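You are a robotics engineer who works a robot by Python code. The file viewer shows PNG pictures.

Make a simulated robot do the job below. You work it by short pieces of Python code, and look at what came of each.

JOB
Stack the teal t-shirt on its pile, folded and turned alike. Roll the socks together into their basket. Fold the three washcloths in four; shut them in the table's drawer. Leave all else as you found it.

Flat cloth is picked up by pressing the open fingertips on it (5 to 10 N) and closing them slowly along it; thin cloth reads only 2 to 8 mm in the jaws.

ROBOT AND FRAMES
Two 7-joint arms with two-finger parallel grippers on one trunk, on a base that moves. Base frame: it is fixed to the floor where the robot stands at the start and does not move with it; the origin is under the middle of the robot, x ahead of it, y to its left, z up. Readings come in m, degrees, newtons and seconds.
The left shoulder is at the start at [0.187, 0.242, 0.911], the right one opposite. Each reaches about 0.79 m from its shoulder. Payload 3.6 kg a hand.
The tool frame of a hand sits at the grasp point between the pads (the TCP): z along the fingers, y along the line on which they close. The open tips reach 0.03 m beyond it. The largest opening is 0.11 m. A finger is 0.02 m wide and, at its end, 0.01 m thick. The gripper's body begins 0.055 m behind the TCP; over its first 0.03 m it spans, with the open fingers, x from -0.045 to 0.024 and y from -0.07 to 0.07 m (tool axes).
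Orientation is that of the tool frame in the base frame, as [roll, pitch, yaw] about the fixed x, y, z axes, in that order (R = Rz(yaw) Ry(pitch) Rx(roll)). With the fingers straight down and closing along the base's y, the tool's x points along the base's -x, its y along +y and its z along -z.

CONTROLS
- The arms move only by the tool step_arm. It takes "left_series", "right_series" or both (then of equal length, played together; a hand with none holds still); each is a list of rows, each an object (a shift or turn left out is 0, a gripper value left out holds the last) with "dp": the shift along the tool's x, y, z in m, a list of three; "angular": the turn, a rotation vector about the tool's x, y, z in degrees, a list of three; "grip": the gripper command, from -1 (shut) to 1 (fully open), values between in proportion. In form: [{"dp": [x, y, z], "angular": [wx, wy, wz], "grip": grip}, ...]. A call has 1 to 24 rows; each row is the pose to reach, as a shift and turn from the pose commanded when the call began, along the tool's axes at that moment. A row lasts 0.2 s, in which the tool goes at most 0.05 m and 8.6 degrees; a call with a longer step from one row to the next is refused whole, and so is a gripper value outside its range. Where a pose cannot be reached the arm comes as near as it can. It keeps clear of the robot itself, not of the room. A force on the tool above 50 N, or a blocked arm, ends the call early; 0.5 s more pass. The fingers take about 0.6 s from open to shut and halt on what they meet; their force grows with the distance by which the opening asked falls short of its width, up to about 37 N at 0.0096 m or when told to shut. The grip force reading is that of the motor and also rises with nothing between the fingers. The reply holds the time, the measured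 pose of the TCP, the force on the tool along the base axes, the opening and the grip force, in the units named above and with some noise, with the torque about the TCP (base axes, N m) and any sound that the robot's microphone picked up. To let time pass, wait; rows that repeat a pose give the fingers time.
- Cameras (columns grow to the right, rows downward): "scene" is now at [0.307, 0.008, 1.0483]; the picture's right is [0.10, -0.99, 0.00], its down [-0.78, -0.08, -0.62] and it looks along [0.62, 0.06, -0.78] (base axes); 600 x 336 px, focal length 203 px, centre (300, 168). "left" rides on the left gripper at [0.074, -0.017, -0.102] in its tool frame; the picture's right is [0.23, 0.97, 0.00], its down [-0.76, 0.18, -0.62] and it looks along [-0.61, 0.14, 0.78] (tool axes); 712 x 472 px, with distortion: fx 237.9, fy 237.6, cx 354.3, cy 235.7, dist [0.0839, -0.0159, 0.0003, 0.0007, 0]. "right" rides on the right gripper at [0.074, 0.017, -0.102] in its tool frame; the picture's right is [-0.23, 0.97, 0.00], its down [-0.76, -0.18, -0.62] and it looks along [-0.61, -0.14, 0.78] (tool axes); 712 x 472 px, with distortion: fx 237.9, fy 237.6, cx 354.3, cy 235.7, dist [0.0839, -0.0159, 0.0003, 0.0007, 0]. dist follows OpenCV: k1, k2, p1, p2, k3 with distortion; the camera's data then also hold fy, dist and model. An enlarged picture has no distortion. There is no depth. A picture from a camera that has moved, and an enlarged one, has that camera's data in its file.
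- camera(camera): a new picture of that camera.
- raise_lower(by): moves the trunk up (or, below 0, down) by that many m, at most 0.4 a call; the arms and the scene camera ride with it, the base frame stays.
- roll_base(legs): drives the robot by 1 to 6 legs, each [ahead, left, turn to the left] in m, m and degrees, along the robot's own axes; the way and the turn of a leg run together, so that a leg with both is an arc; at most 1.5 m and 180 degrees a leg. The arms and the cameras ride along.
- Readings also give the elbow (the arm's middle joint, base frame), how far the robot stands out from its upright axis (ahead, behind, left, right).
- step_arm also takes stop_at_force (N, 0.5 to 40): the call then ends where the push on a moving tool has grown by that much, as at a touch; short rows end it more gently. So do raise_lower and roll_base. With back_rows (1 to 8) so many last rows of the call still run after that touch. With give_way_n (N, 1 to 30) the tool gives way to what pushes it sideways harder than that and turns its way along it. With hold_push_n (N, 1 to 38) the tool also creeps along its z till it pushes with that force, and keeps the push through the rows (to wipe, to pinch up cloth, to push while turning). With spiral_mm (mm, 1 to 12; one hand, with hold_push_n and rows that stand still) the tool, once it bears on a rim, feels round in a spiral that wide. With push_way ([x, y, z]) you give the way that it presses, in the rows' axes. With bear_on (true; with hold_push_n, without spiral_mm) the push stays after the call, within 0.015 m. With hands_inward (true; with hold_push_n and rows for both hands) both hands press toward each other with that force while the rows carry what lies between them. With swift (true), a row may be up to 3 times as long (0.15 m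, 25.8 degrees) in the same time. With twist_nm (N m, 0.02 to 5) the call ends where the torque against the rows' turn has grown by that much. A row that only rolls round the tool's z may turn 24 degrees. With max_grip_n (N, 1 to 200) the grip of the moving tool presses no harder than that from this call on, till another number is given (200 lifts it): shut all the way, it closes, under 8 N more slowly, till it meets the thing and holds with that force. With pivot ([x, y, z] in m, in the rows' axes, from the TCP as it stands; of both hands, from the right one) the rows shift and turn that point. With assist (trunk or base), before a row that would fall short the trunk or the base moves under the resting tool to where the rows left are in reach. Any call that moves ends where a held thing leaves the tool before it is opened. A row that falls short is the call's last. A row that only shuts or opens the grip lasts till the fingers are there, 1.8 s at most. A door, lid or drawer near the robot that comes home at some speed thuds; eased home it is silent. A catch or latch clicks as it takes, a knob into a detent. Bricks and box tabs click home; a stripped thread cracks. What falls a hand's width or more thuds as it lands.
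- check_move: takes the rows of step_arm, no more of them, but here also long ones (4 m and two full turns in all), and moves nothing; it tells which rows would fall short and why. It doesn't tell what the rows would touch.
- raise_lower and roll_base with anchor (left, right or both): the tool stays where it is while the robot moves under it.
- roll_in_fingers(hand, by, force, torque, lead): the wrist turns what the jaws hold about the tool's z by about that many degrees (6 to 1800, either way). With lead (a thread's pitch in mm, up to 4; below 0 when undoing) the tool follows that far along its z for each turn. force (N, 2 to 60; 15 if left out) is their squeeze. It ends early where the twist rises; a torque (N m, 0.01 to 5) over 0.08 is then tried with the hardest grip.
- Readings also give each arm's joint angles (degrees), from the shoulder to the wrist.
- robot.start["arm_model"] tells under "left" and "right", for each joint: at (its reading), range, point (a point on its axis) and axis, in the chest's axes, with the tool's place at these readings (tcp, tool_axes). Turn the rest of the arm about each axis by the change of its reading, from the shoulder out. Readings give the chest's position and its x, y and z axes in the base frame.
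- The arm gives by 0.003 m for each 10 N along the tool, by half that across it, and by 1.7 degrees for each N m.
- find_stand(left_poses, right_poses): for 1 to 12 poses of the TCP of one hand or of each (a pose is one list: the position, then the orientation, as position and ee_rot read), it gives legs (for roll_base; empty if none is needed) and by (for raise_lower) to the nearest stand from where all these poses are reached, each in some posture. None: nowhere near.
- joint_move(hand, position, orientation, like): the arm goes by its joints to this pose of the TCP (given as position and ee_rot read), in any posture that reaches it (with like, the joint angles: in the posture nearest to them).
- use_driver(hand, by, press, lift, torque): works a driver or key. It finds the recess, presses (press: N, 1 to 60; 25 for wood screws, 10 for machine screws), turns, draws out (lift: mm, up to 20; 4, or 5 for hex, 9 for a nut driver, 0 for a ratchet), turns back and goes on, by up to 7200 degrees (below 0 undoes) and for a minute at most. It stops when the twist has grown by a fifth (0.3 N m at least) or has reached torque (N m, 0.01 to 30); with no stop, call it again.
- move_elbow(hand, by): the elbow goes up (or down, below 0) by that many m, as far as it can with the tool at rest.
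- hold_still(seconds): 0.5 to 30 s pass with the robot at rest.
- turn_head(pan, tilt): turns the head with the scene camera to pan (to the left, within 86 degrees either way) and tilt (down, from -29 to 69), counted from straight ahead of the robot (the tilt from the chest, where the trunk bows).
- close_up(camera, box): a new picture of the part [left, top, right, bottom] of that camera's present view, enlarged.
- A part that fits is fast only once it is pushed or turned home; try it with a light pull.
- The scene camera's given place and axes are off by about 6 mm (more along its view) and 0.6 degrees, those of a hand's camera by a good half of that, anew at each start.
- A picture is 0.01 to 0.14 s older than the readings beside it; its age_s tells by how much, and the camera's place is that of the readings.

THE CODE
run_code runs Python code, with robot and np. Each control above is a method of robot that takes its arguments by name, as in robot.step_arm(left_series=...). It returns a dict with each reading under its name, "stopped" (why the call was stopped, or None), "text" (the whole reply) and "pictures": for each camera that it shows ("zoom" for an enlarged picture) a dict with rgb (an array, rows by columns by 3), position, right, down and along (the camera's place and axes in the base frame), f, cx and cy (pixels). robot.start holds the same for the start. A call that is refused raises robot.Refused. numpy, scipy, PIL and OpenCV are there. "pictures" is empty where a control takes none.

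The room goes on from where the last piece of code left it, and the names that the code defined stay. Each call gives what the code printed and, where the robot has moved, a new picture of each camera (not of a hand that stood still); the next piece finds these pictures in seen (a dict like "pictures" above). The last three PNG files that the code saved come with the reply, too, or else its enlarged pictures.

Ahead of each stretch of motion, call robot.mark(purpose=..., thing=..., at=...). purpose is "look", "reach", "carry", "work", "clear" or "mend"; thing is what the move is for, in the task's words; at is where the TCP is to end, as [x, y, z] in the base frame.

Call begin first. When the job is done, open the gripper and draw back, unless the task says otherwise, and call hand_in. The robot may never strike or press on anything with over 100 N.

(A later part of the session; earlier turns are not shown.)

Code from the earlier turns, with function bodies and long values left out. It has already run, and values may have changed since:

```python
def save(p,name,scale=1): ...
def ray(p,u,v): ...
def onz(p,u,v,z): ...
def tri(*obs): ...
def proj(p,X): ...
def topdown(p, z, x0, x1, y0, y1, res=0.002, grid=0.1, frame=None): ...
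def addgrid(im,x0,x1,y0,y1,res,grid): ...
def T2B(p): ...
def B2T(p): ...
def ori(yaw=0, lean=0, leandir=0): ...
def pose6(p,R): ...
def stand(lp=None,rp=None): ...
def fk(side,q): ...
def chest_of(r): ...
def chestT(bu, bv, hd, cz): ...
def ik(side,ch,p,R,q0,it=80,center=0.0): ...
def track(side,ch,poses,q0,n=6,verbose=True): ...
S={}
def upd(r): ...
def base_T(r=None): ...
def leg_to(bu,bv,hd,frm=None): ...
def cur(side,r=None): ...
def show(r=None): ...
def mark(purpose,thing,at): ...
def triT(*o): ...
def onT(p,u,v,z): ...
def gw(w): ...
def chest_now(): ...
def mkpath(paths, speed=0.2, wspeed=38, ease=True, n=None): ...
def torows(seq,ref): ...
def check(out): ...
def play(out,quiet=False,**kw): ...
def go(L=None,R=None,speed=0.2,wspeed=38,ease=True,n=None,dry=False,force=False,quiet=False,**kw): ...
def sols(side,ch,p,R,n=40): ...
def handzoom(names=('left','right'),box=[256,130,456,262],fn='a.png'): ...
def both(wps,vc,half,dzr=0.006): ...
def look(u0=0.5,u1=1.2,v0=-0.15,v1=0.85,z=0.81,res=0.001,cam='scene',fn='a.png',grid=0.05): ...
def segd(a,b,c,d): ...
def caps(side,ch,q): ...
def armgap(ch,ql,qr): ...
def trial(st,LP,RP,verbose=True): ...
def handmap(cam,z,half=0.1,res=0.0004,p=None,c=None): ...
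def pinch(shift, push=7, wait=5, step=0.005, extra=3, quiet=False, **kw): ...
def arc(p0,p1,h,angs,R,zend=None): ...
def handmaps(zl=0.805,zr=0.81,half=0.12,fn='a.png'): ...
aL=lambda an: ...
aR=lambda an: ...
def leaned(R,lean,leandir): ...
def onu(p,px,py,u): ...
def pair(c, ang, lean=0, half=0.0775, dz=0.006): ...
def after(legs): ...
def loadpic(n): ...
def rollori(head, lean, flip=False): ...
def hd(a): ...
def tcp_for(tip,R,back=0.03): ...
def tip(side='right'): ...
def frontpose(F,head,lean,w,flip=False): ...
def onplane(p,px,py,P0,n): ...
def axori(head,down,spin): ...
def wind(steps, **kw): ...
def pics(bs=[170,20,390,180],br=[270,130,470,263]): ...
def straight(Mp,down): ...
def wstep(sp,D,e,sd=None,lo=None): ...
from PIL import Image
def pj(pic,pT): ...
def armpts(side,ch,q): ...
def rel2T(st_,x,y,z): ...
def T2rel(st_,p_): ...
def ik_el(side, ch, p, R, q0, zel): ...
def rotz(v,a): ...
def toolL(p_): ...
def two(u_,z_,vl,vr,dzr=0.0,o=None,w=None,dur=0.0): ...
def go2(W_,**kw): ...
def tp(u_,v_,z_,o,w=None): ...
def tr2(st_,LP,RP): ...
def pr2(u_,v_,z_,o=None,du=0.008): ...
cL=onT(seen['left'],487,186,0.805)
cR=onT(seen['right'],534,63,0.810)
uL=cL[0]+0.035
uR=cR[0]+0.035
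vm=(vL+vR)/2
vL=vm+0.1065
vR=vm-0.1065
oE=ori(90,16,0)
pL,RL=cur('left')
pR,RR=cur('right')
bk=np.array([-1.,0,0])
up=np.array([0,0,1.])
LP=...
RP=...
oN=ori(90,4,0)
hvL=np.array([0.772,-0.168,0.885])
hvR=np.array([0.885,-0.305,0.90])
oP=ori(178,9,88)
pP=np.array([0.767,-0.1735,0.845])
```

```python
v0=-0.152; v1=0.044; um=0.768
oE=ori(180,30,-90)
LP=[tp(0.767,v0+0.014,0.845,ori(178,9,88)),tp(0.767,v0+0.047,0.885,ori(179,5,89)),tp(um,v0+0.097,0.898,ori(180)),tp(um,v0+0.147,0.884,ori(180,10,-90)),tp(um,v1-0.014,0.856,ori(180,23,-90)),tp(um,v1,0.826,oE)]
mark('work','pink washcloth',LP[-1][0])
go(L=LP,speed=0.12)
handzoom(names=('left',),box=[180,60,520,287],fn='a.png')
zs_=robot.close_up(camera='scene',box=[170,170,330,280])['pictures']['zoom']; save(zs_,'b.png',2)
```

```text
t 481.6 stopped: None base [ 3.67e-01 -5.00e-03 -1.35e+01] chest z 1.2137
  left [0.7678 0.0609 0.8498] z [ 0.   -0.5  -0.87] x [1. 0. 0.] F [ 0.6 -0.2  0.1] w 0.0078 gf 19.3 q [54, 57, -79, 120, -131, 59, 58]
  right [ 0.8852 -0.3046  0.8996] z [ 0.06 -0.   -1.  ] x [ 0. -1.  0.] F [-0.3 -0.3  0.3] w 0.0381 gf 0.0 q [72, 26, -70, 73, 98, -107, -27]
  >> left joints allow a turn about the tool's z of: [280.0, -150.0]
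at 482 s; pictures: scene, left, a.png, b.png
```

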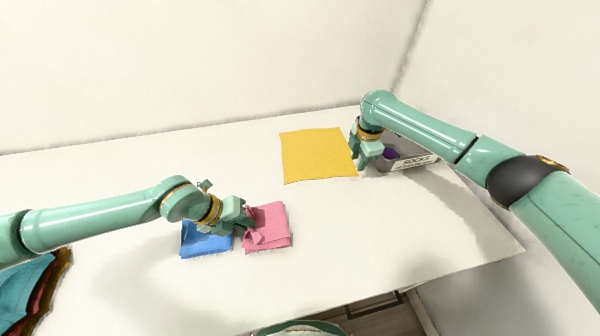

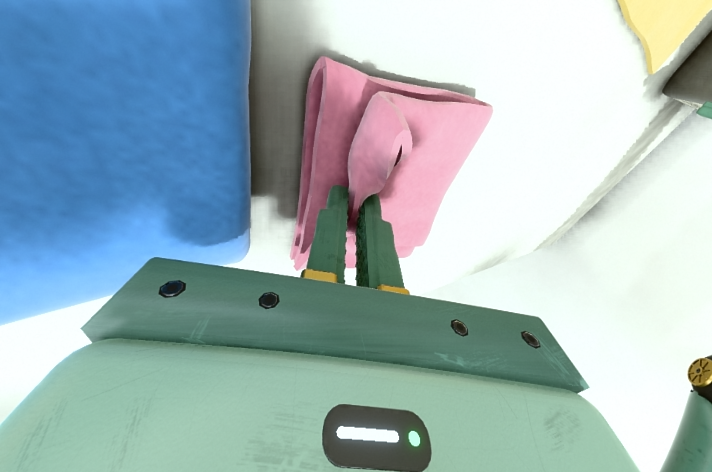

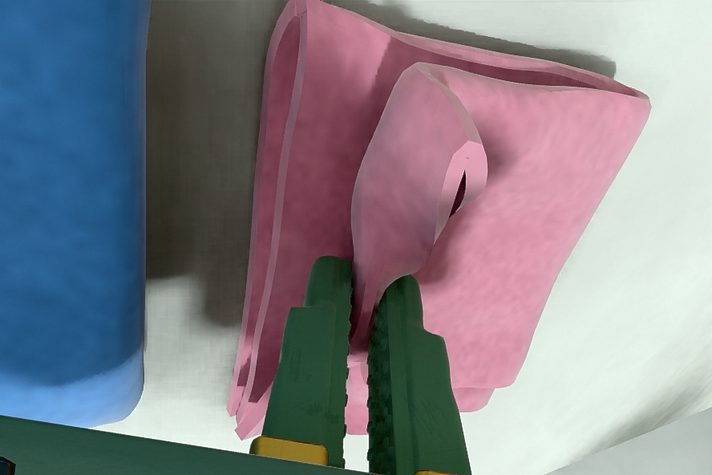

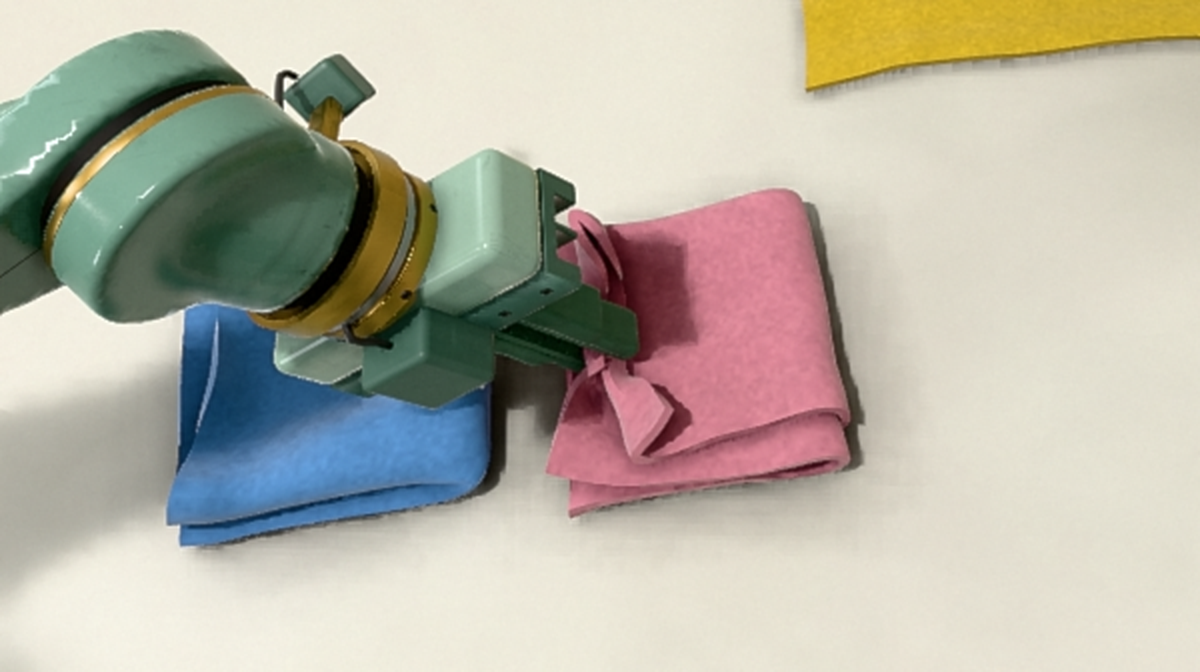

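```python
pL,RL=cur('left')
mark('clear','pink washcloth',pL+np.array([0,0.03,0.05]))
LP=[(pL+np.array([0,0.011,0.006]),oE,0.030),(pL+np.array([0,0.026,0.018]),ori(180,24,-90),0.032),(pL+np.array([0,0.028,0.05]),ori(172,16,-90),0.036)]
go(L=LP,n=9,quiet=True)
hvL=np.array([0.912,-0.088,0.885])
mark('reach','yellow washcloth',hvL)
go(L=[(np.array([0.84,0.01,0.915]),ori(130,6,-60),0.038),(hvL,oN,0.038)],speed=0.2,wspeed=42)
handmaps(0.806,0.811,half=0.08)
zs_=robot.close_up(camera='scene',box=[170,170,330,280])['pictures']['zoom']; save(zs_,'b.png',2)
```

```text
t 486.9 stopped: None base [ 3.67e-01 -5.00e-03 -1.35e+01] chest z 1.2137
  left [ 0.9113 -0.0881  0.885 ] z [ 0.07  0.   -1.  ] x [ 0. -1.  0.] F [ 0.2  0.  -0.1] w 0.0366 gf 0.0 q [88, 9, -101, 68, -124, 87, -41]
  right [ 0.8853 -0.3044  0.8995] z [ 0.06 -0.   -1.  ] x [ 0. -1.  0.] F [-0.3 -0.3  0.2] w 0.0381 gf 0.1 q [72, 26, -70, 73, 98, -107, -27]
  >> left joints allow a turn about the tool's z of: [130.0, -230.0]
at 487 s; pictures: scene, left, a.png, b.png
```

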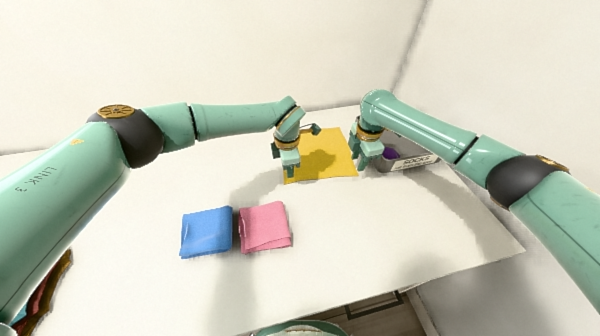

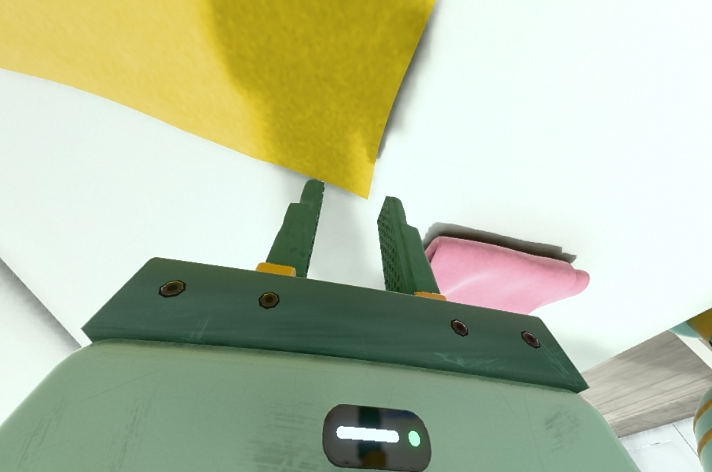

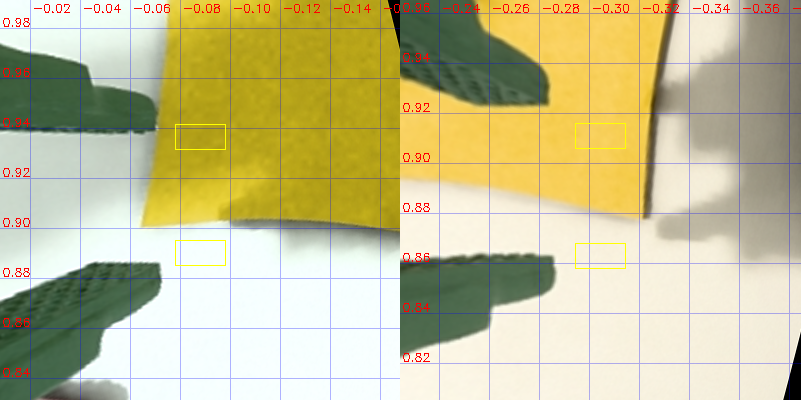

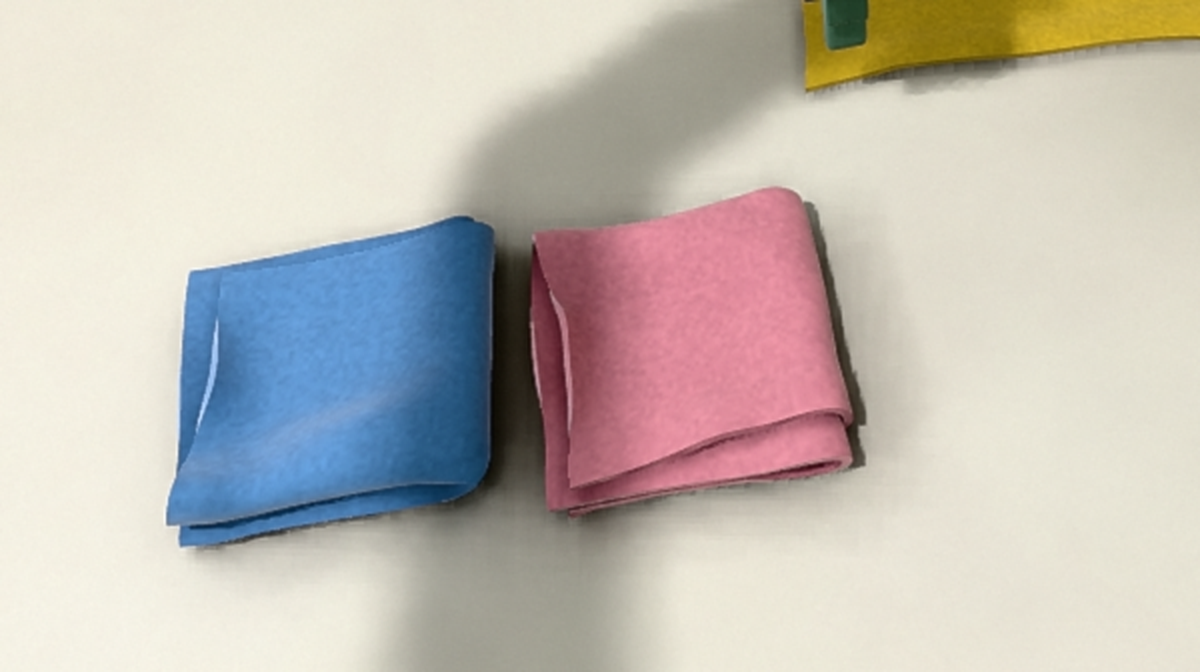

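```python
oN=ori(87,4,-3)
pL=np.array([0.9145,-0.087,0.840]); pR=np.array([0.897,-0.302,0.846])
mark('reach','yellow washcloth',pL)
go(L=[(pL,oN,0.038)],R=[(pR,oN,0.038)],speed=0.1,quiet=True)
pinch({'left':hd(-3)*0.017,'right':hd(-3)*0.017},push=6)
handzoom(box=[230,90,480,257],fn='a.png')
```

```text
t 491.3 stopped: None base [ 3.67e-01 -5.00e-03 -1.35e+01] chest z 1.214
  left [ 0.9324 -0.0881  0.8323] z [ 0.07 -0.01 -1.  ] x [-0.06 -1.    0.01] F [-1.1  0.3  7. ] w 0.0043 gf 37.1 q [81, 4, -102, 52, -122, 81, -51]
  right [ 0.9146 -0.3033  0.8391] z [ 0.07 -0.   -1.  ] x [-0.06 -1.   -0.  ] F [-1.2  0.2  5. ] w 0.0043 gf 37.3 q [69, 17, -69, 54, 88, -95, -38]
  >> left joints allow a turn about the tool's z of: [120.0, -240.0]
  >> right joints allow a turn about the tool's z of: [210.0, -130.0]
at 491 s; pictures: scene, right, left, a.png
```

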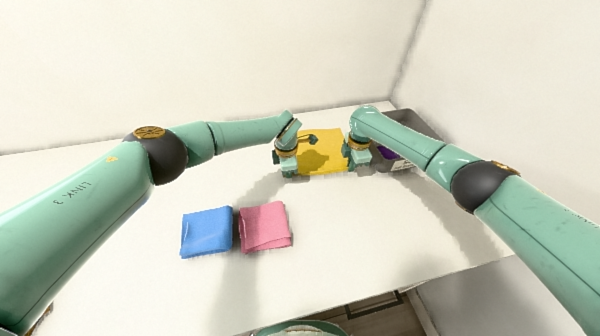

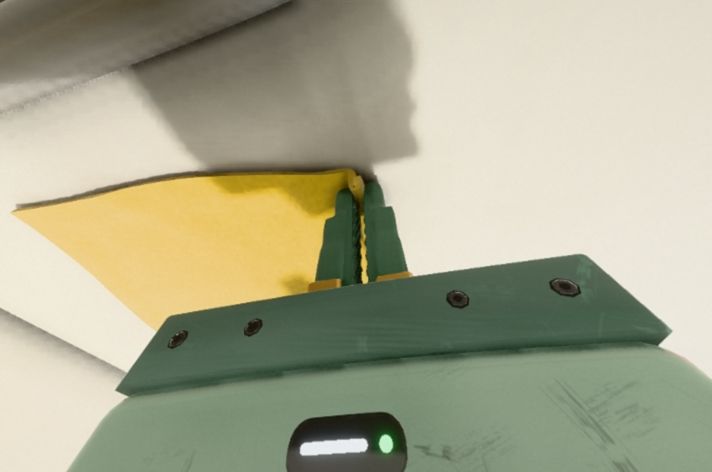

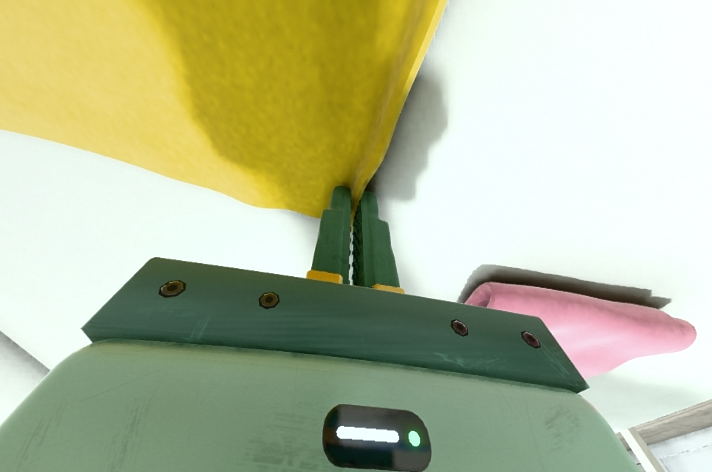

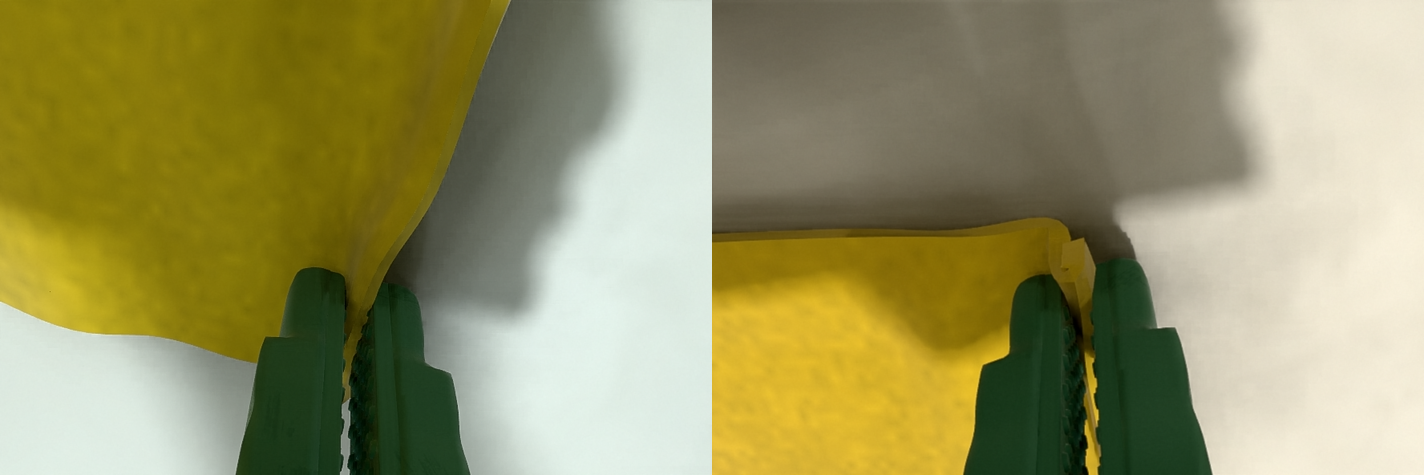

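```python
sp_=0.214
W_=[pr2(0.905,-0.097,0.885,ori(87),du=-0.016),pr2(0.81,-0.116,0.95,ori(88),du=-0.010),pr2(0.68,-0.12,0.96,ori(89),du=-0.006)]
mark('work','yellow washcloth',W_[-1][0][0])
go2(W_,speed=0.15)
print(B2T(np.array(S['r']['right_elbow'])).round(3))
look(0.6,1.0,-0.45,0.1,z=0.81,res=0.0006,fn='a.png')
```

```text
t 494.3 stopped: None base [ 3.67e-01 -5.00e-03 -1.35e+01] chest z 1.2137
  left [ 0.6799 -0.1217  0.9566] z [ 0.    0.01 -1.  ] x [-0.02 -1.   -0.01] F [ 0.5 -0.2 -0.3] w 0.0043 gf 36.4 q [93, 5, -98, 109, -128, 101, -4]
  right [ 0.6751 -0.3336  0.9622] z [ 0.   -0.01 -1.  ] x [-0.02 -1.    0.01] F [0.1 0.1 0.2] w 0.0041 gf 37.2 q [71, 60, -72, 128, 115, -115, 1]
  >> left joints allow a turn about the tool's z of: [180.0, -200.0]
  >> right joints allow a turn about the tool's z of: [180.0, -200.0]
[ 0.473 -0.54   1.141]
at 495 s; pictures: scene, right, left, a.png
```

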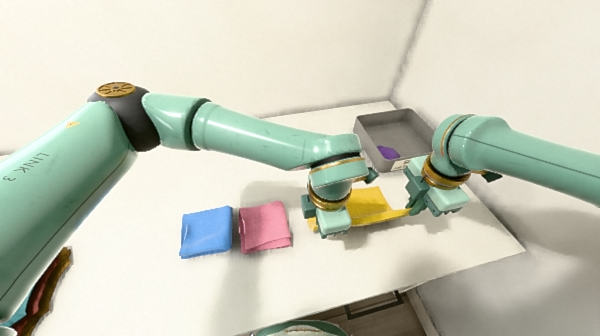

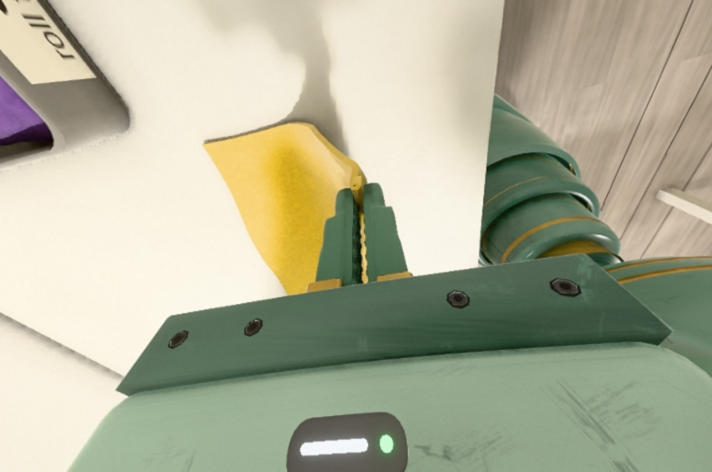

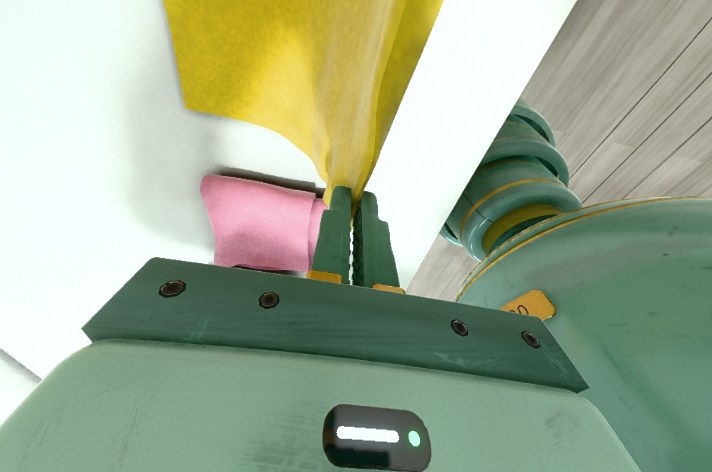

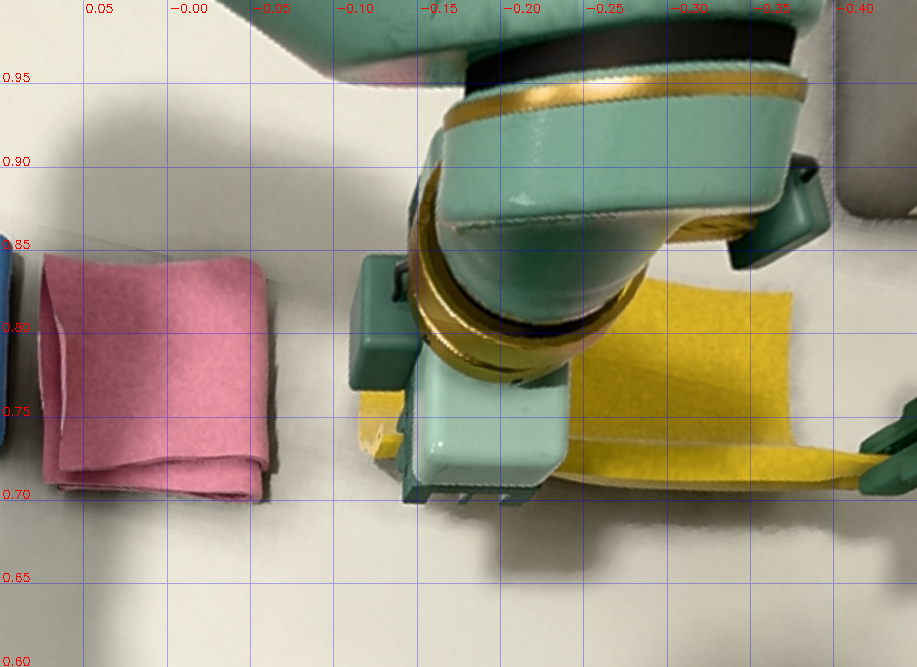

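```python
cL=onT(seen['left'],186,109,0.805); cR=onT(seen['right'],203,143,0.810); cR[0]+=0.004; print(cL,cR)
uL=cL[0]-0.032; uR=cR[0]-0.031
vL=cL[1]-0.022; vR=cR[1]+0.020; print(uL,uR,vL,vR,vL-vR)
vm=(vL+vR)/2; vL=vm+0.1065; vR=vm-0.1065
oE=ori(88,18,178)
LP=[tp(uL-0.085,vL,0.921,ori(89,4,178)),tp(uL-0.046,vL,0.892,ori(88,11,178)),tp(uL-0.014,vL,0.853,oE),tp(uL,vL,0.817,oE)]
RP=[tp(uR-0.085,vR,0.926,ori(89,4,178)),tp(uR-0.046,vR,0.897,ori(88,11,178)),tp(uR-0.014,vR,0.858,oE),tp(uR,vR,0.823,oE)]
mark('work','yellow washcloth',LP[-1][0])
go(L=LP,R=RP,speed=0.12)
handzoom(box=[200,70,500,270],fn='a.png')
```

```text
[ 0.8384 -0.1095  0.805 ] [ 0.8297 -0.3668  0.81  ]
0.8064 0.7987 -0.1315 -0.3468 0.2153
t 497.1 stopped: None base [ 3.67e-01 -5.00e-03 -1.35e+01] chest z 1.2138
  left [ 0.8158 -0.1321  0.8451] z [-0.31  0.01 -0.95] x [-0.03 -1.    0.  ] F [ 0.  -0.4  0.7] w 0.0041 gf 36.9 q [80, 0, -100, 57, -110, 94, -51]
  right [ 0.8071 -0.3457  0.8514] z [-0.31  0.01 -0.95] x [-0.03 -1.   -0.  ] F [0.4 0.2 1. ] w 0.0041 gf 37.1 q [70, 29, -75, 67, 117, -121, -24]
  >> left joints allow a turn about the tool's z of: [120.0, -240.0]
  >> right joints allow a turn about the tool's z of: [220.0, -160.0]
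at 497 s; pictures: scene, right, left, a.png
```

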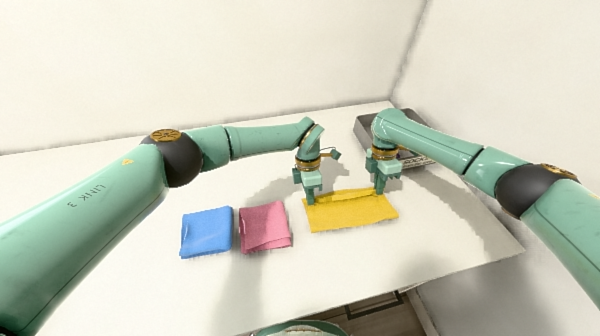

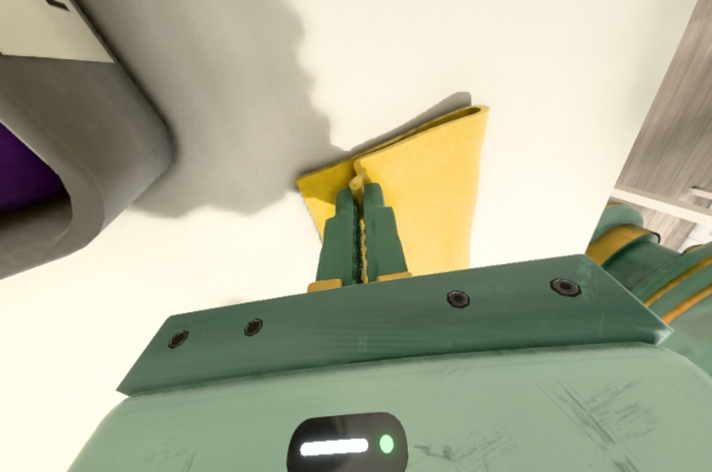

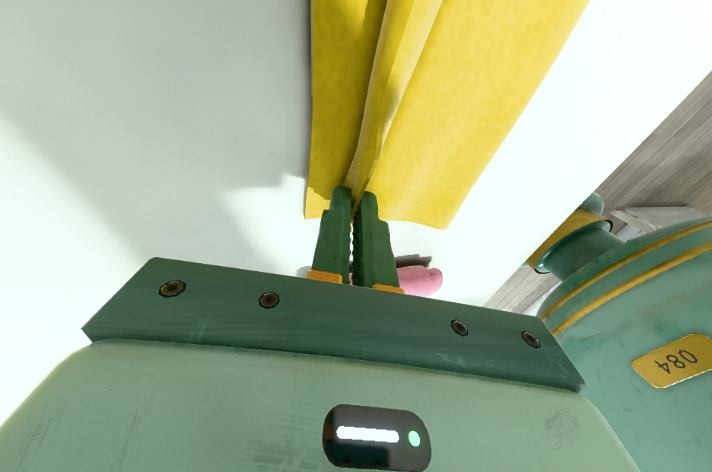

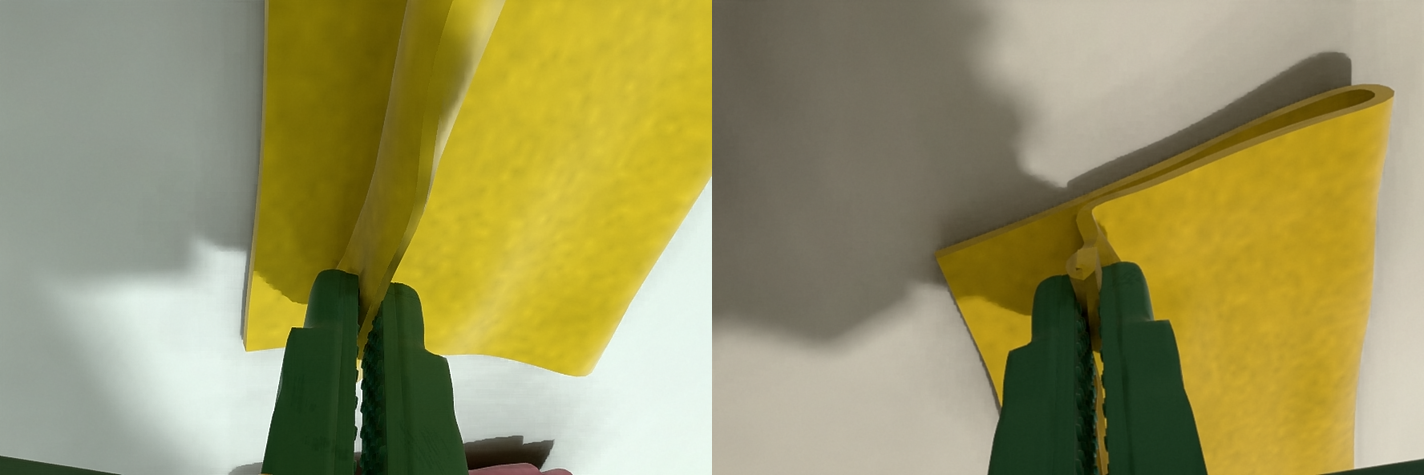

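```python
pL,RL=cur('left'); pR,RR=cur('right'); fw=hd(-2)
mark('clear','yellow washcloth',pR+fw*0.025+up*0.05)
LP=[(pL+fw*0.012+up*0.003,ori(88,15,178),0.034),(pL+fw*0.027+up*0.012,ori(88,10,178),0.036),(pL+fw*0.025+up*0.048,ori(90,4,178),0.038)]
RP=[(pR+fw*0.012+up*0.003,ori(88,15,178),0.034),(pR+fw*0.027+up*0.012,ori(88,10,178),0.036),(pR+fw*0.022+up*0.048,ori(85,4,178),0.038)]
go(L=LP,R=RP,n=8,quiet=True)
oQ=ori(0,9,90)
hvR=np.array([0.768,-0.357,0.89]); Lw=np.array([0.80,0.22,1.0])
mark('reach','yellow washcloth',hvR)
go(L=[(np.array([0.83,0.03,0.95]),ori(90),0.04),(Lw,ori(90),0.04)],R=[(np.array([0.785,-0.35,0.905]),ori(45,4,90),0.04),(hvR,oQ,0.04)],speed=0.2,wspeed=42)
print(B2T(np.array(S['r']['right_elbow'])).round(3))
im=handmap('right',0.814,half=0.1,res=0.0003)
(Image.fromarray(im) if isinstance(im,np.ndarray) else im).save('a.png')
look(0.45,0.95,-0.5,0.3,z=0.81,res=0.0008,fn='b.png')
```

```text
t 502.0 stopped: None base [ 3.67e-01 -5.00e-03 -1.35e+01] chest z 1.2128
  left [0.8004 0.2207 0.998 ] z [-0. -0. -1.] x [-0. -1.  0.] F [ 0.5 -0.2  0. ] w 0.0411 gf 0.2 q [108, 73, -106, 128, -122, 100, -53]
  right [ 0.7685 -0.3571  0.8901] z [ 0.    0.16 -0.99] x [-1. -0. -0.] F [-0.1 -0.3  0.6] w 0.041 gf 0.0 q [69, 51, -75, 98, 108, -96, 60]
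  >> left joints allow a turn about the tool's z of: [120.0, -230.0]
  >> right joints allow a turn about the tool's z of: [110.0, -240.0]
[ 0.511 -0.516  1.114]
at 502 s; pictures: scene, right, left, a.png, b.png
```

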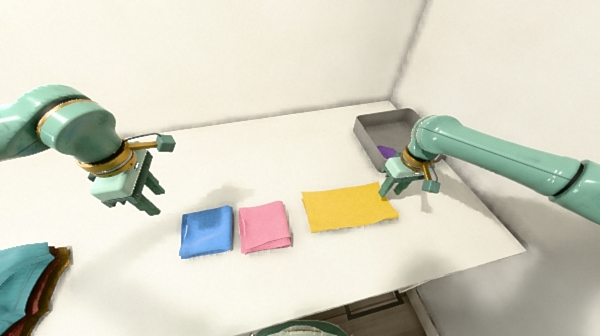

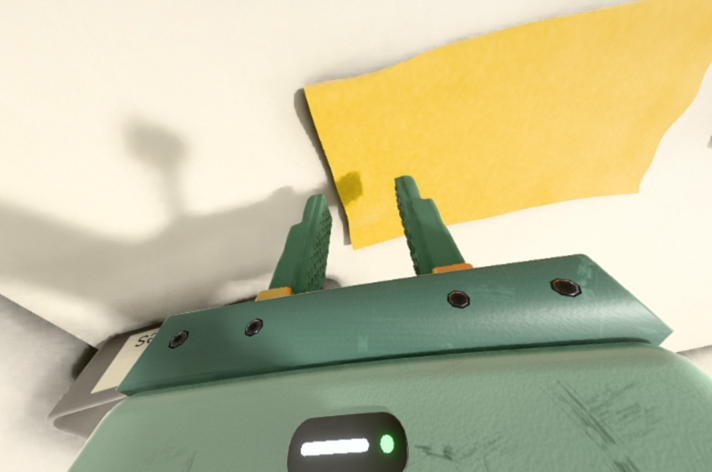

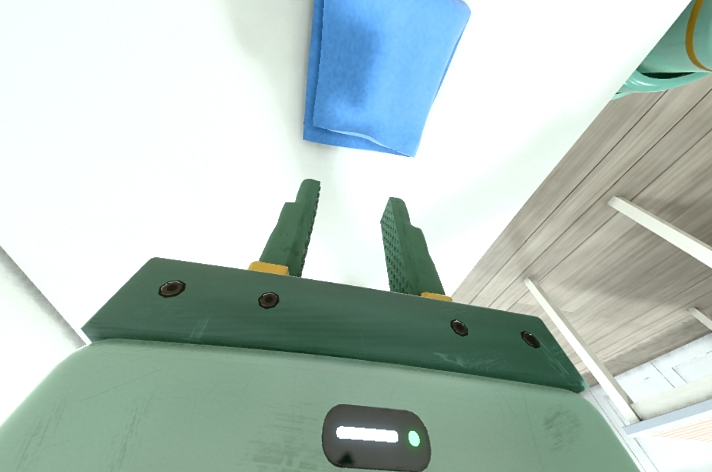

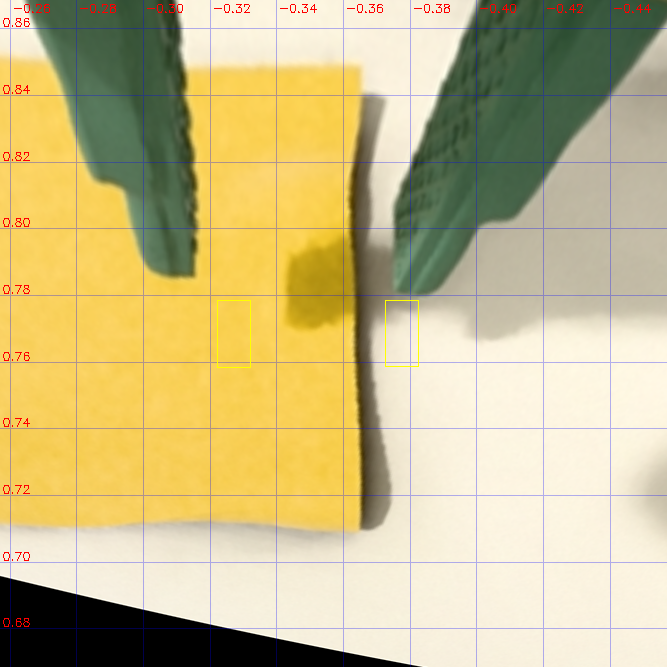

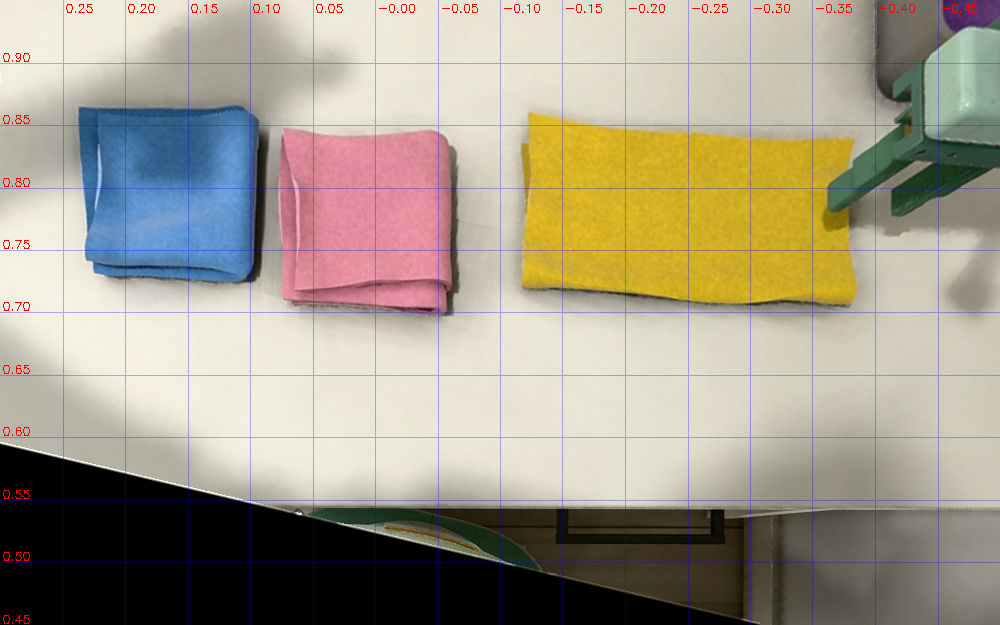

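```python
pP=np.array([0.776,-0.3575,0.851])
mark('reach','yellow washcloth',pP)
go(R=[(pP,oQ,0.04)],speed=0.1,quiet=True)
pinch({'right':hd(90)*0.0155},push=6)
handzoom(names=('right',),box=[230,70,480,262],fn='a.png')
sc_=robot.camera(camera='scene')['pictures']['scene']
print(onT(sc_,302,192,0.812),onT(sc_,310,232,0.818))
```

```text
t 506.5 stopped: None base [ 3.67e-01 -5.00e-03 -1.35e+01] chest z 1.2128
  left [0.8    0.2208 0.9985] z [ 0.  0. -1.] x [ 0. -1. -0.] F [ 0.5 -0.2 -0.1] w 0.0411 gf 0.2 q [108, 73, -106, 128, -122, 100, -53]
  right [ 0.7756 -0.3415  0.8433] z [ 0.01  0.16 -0.99] x [-1.   -0.   -0.01] F [-1.2 -1.4  6.4] w 0.0085 gf 37.4 q [64, 46, -76, 93, 102, -90, 57]
  >> right joints allow a turn about the tool's z of: [110.0, -230.0]
[ 0.8571 -0.1247  0.812 ] [ 0.7216 -0.1141  0.818 ]
at 507 s; pictures: scene, right, a.png
```

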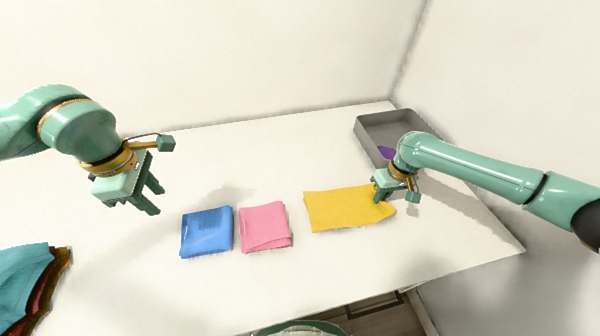

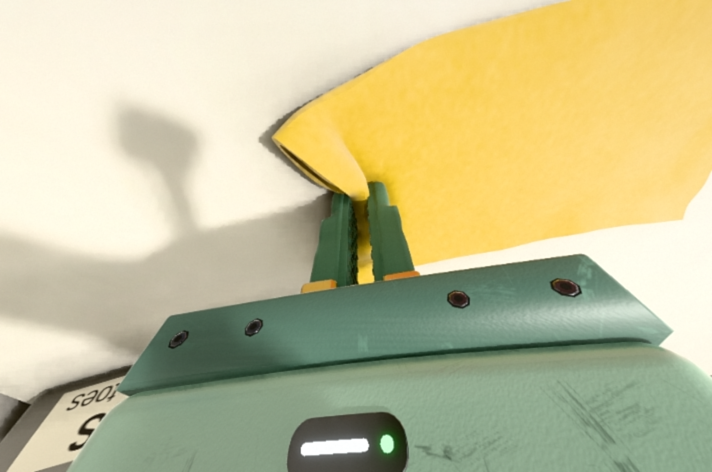

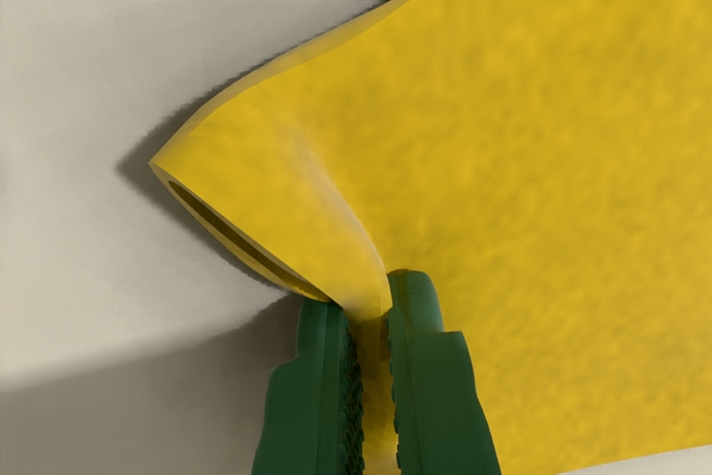

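```python
v0=-0.337; v1=-0.140; u0=0.776; um=0.784
oE=ori(-2,26,-92)
RP=[tp(u0,v0+0.014,0.852,ori(0,9,90)),tp(u0+0.002,v0+0.047,0.891,ori(0,5,90)),tp(u0+0.004,v0+0.097,0.904,ori(-1)),tp(um-0.002,v0+0.147,0.890,ori(-2,10,-92)),tp(um,v1-0.014,0.862,ori(-2,20,-92)),tp(um,v1,0.832,oE)]
mark('work','yellow washcloth',RP[-1][0])
go(R=RP,speed=0.12)
handzoom(names=('right',),box=[180,60,520,287],fn='a.png')
zs_=robot.close_up(camera='scene',box=[230,160,390,270])['pictures']['zoom']; save(zs_,'b.png',2)
```

```text
t 510.1 stopped: None base [ 3.67e-01 -5.00e-03 -1.35e+01] chest z 1.2128
  left [0.8003 0.2206 0.9984] z [-0.  0. -1.] x [-0. -1.  0.] F [ 0.4 -0.1  0.1] w 0.0411 gf 0.1 q [108, 73, -106, 128, -122, 100, -53]
  right [ 0.7842 -0.1264  0.8559] z [-0.02 -0.44 -0.9 ] x [-1.    0.03  0.  ] F [-0.1  0.   0.2] w 0.0073 gf 32.4 q [82, -1, -106, 80, 111, -120, 115]
  >> right joints allow a turn about the tool's z of: [60.0, -300.0]
at 510 s; pictures: scene, right, a.png, b.png
```

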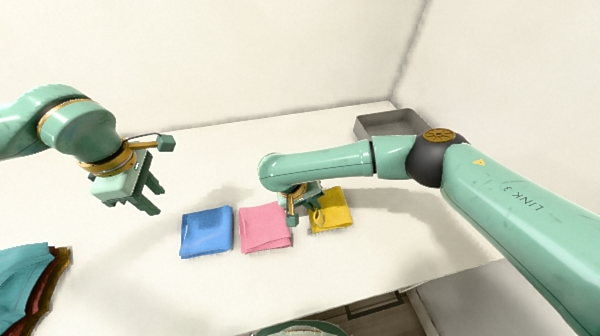

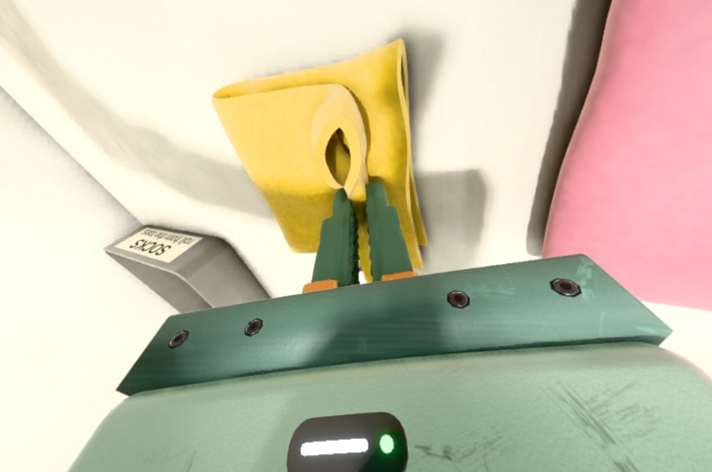

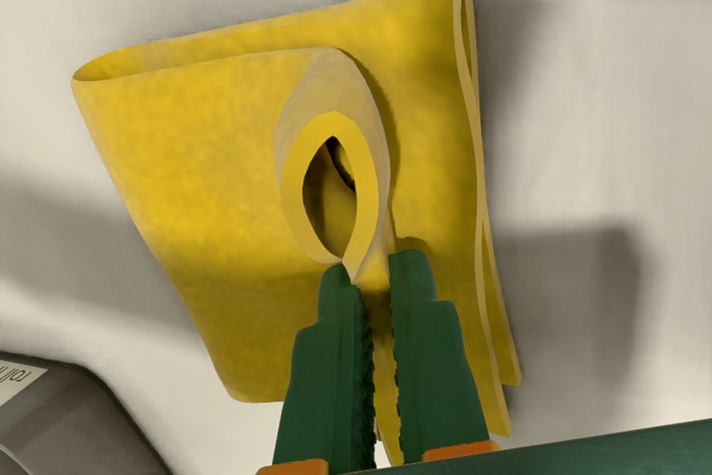

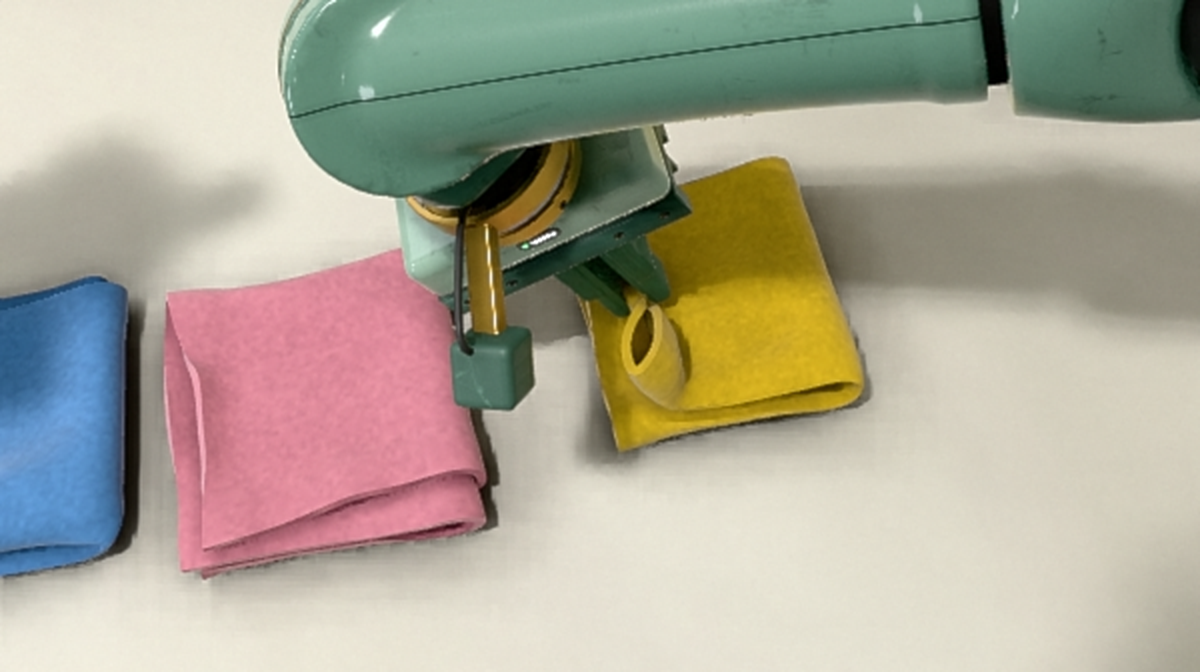

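```python
pR,RR=cur('right')
mark('clear','yellow washcloth',pR+np.array([0,0.03,0.075]))
RP=[(pR+np.array([0,0.012,0.006]),oE,0.032),(pR+np.array([0,0.033,0.013]),ori(-2,23,-92),0.034),(pR+np.array([0,0.036,0.045]),ori(0,14,-90),0.036),(pR+np.array([0,0.02,0.085]),ori(5,4,-90),0.04)]
go(R=RP,n=11)
zs_=robot.close_up(camera='scene',box=[230,160,390,270])['pictures']['zoom']; save(zs_,'b.png',2)
zh_=robot.close_up(camera='scene',box=[320,266,440,336])['pictures']['zoom']; save(zh_,'a.png',2)
```

```text
t 512.7 stopped: None base [ 3.67e-01 -5.00e-03 -1.35e+01] chest z 1.2141
  left [0.8003 0.2208 0.9983] z [-0.  0. -1.] x [-0. -1.  0.] F [ 0.5 -0.2  0. ] w 0.0411 gf 0.0 q [107, 73, -106, 128, -122, 100, -53]
  right [ 0.7849 -0.106   0.941 ] z [ 0.   -0.07 -1.  ] x [-1.   -0.09  0.01] F [-0.1 -0.3  0.1] w 0.0382 gf 0.1 q [84, 11, -90, 95, 113, -113, 102]
  >> right joints allow a turn about the tool's z of: [110.0, -290.0]
at 513 s; pictures: scene, right, b.png, a.png
```

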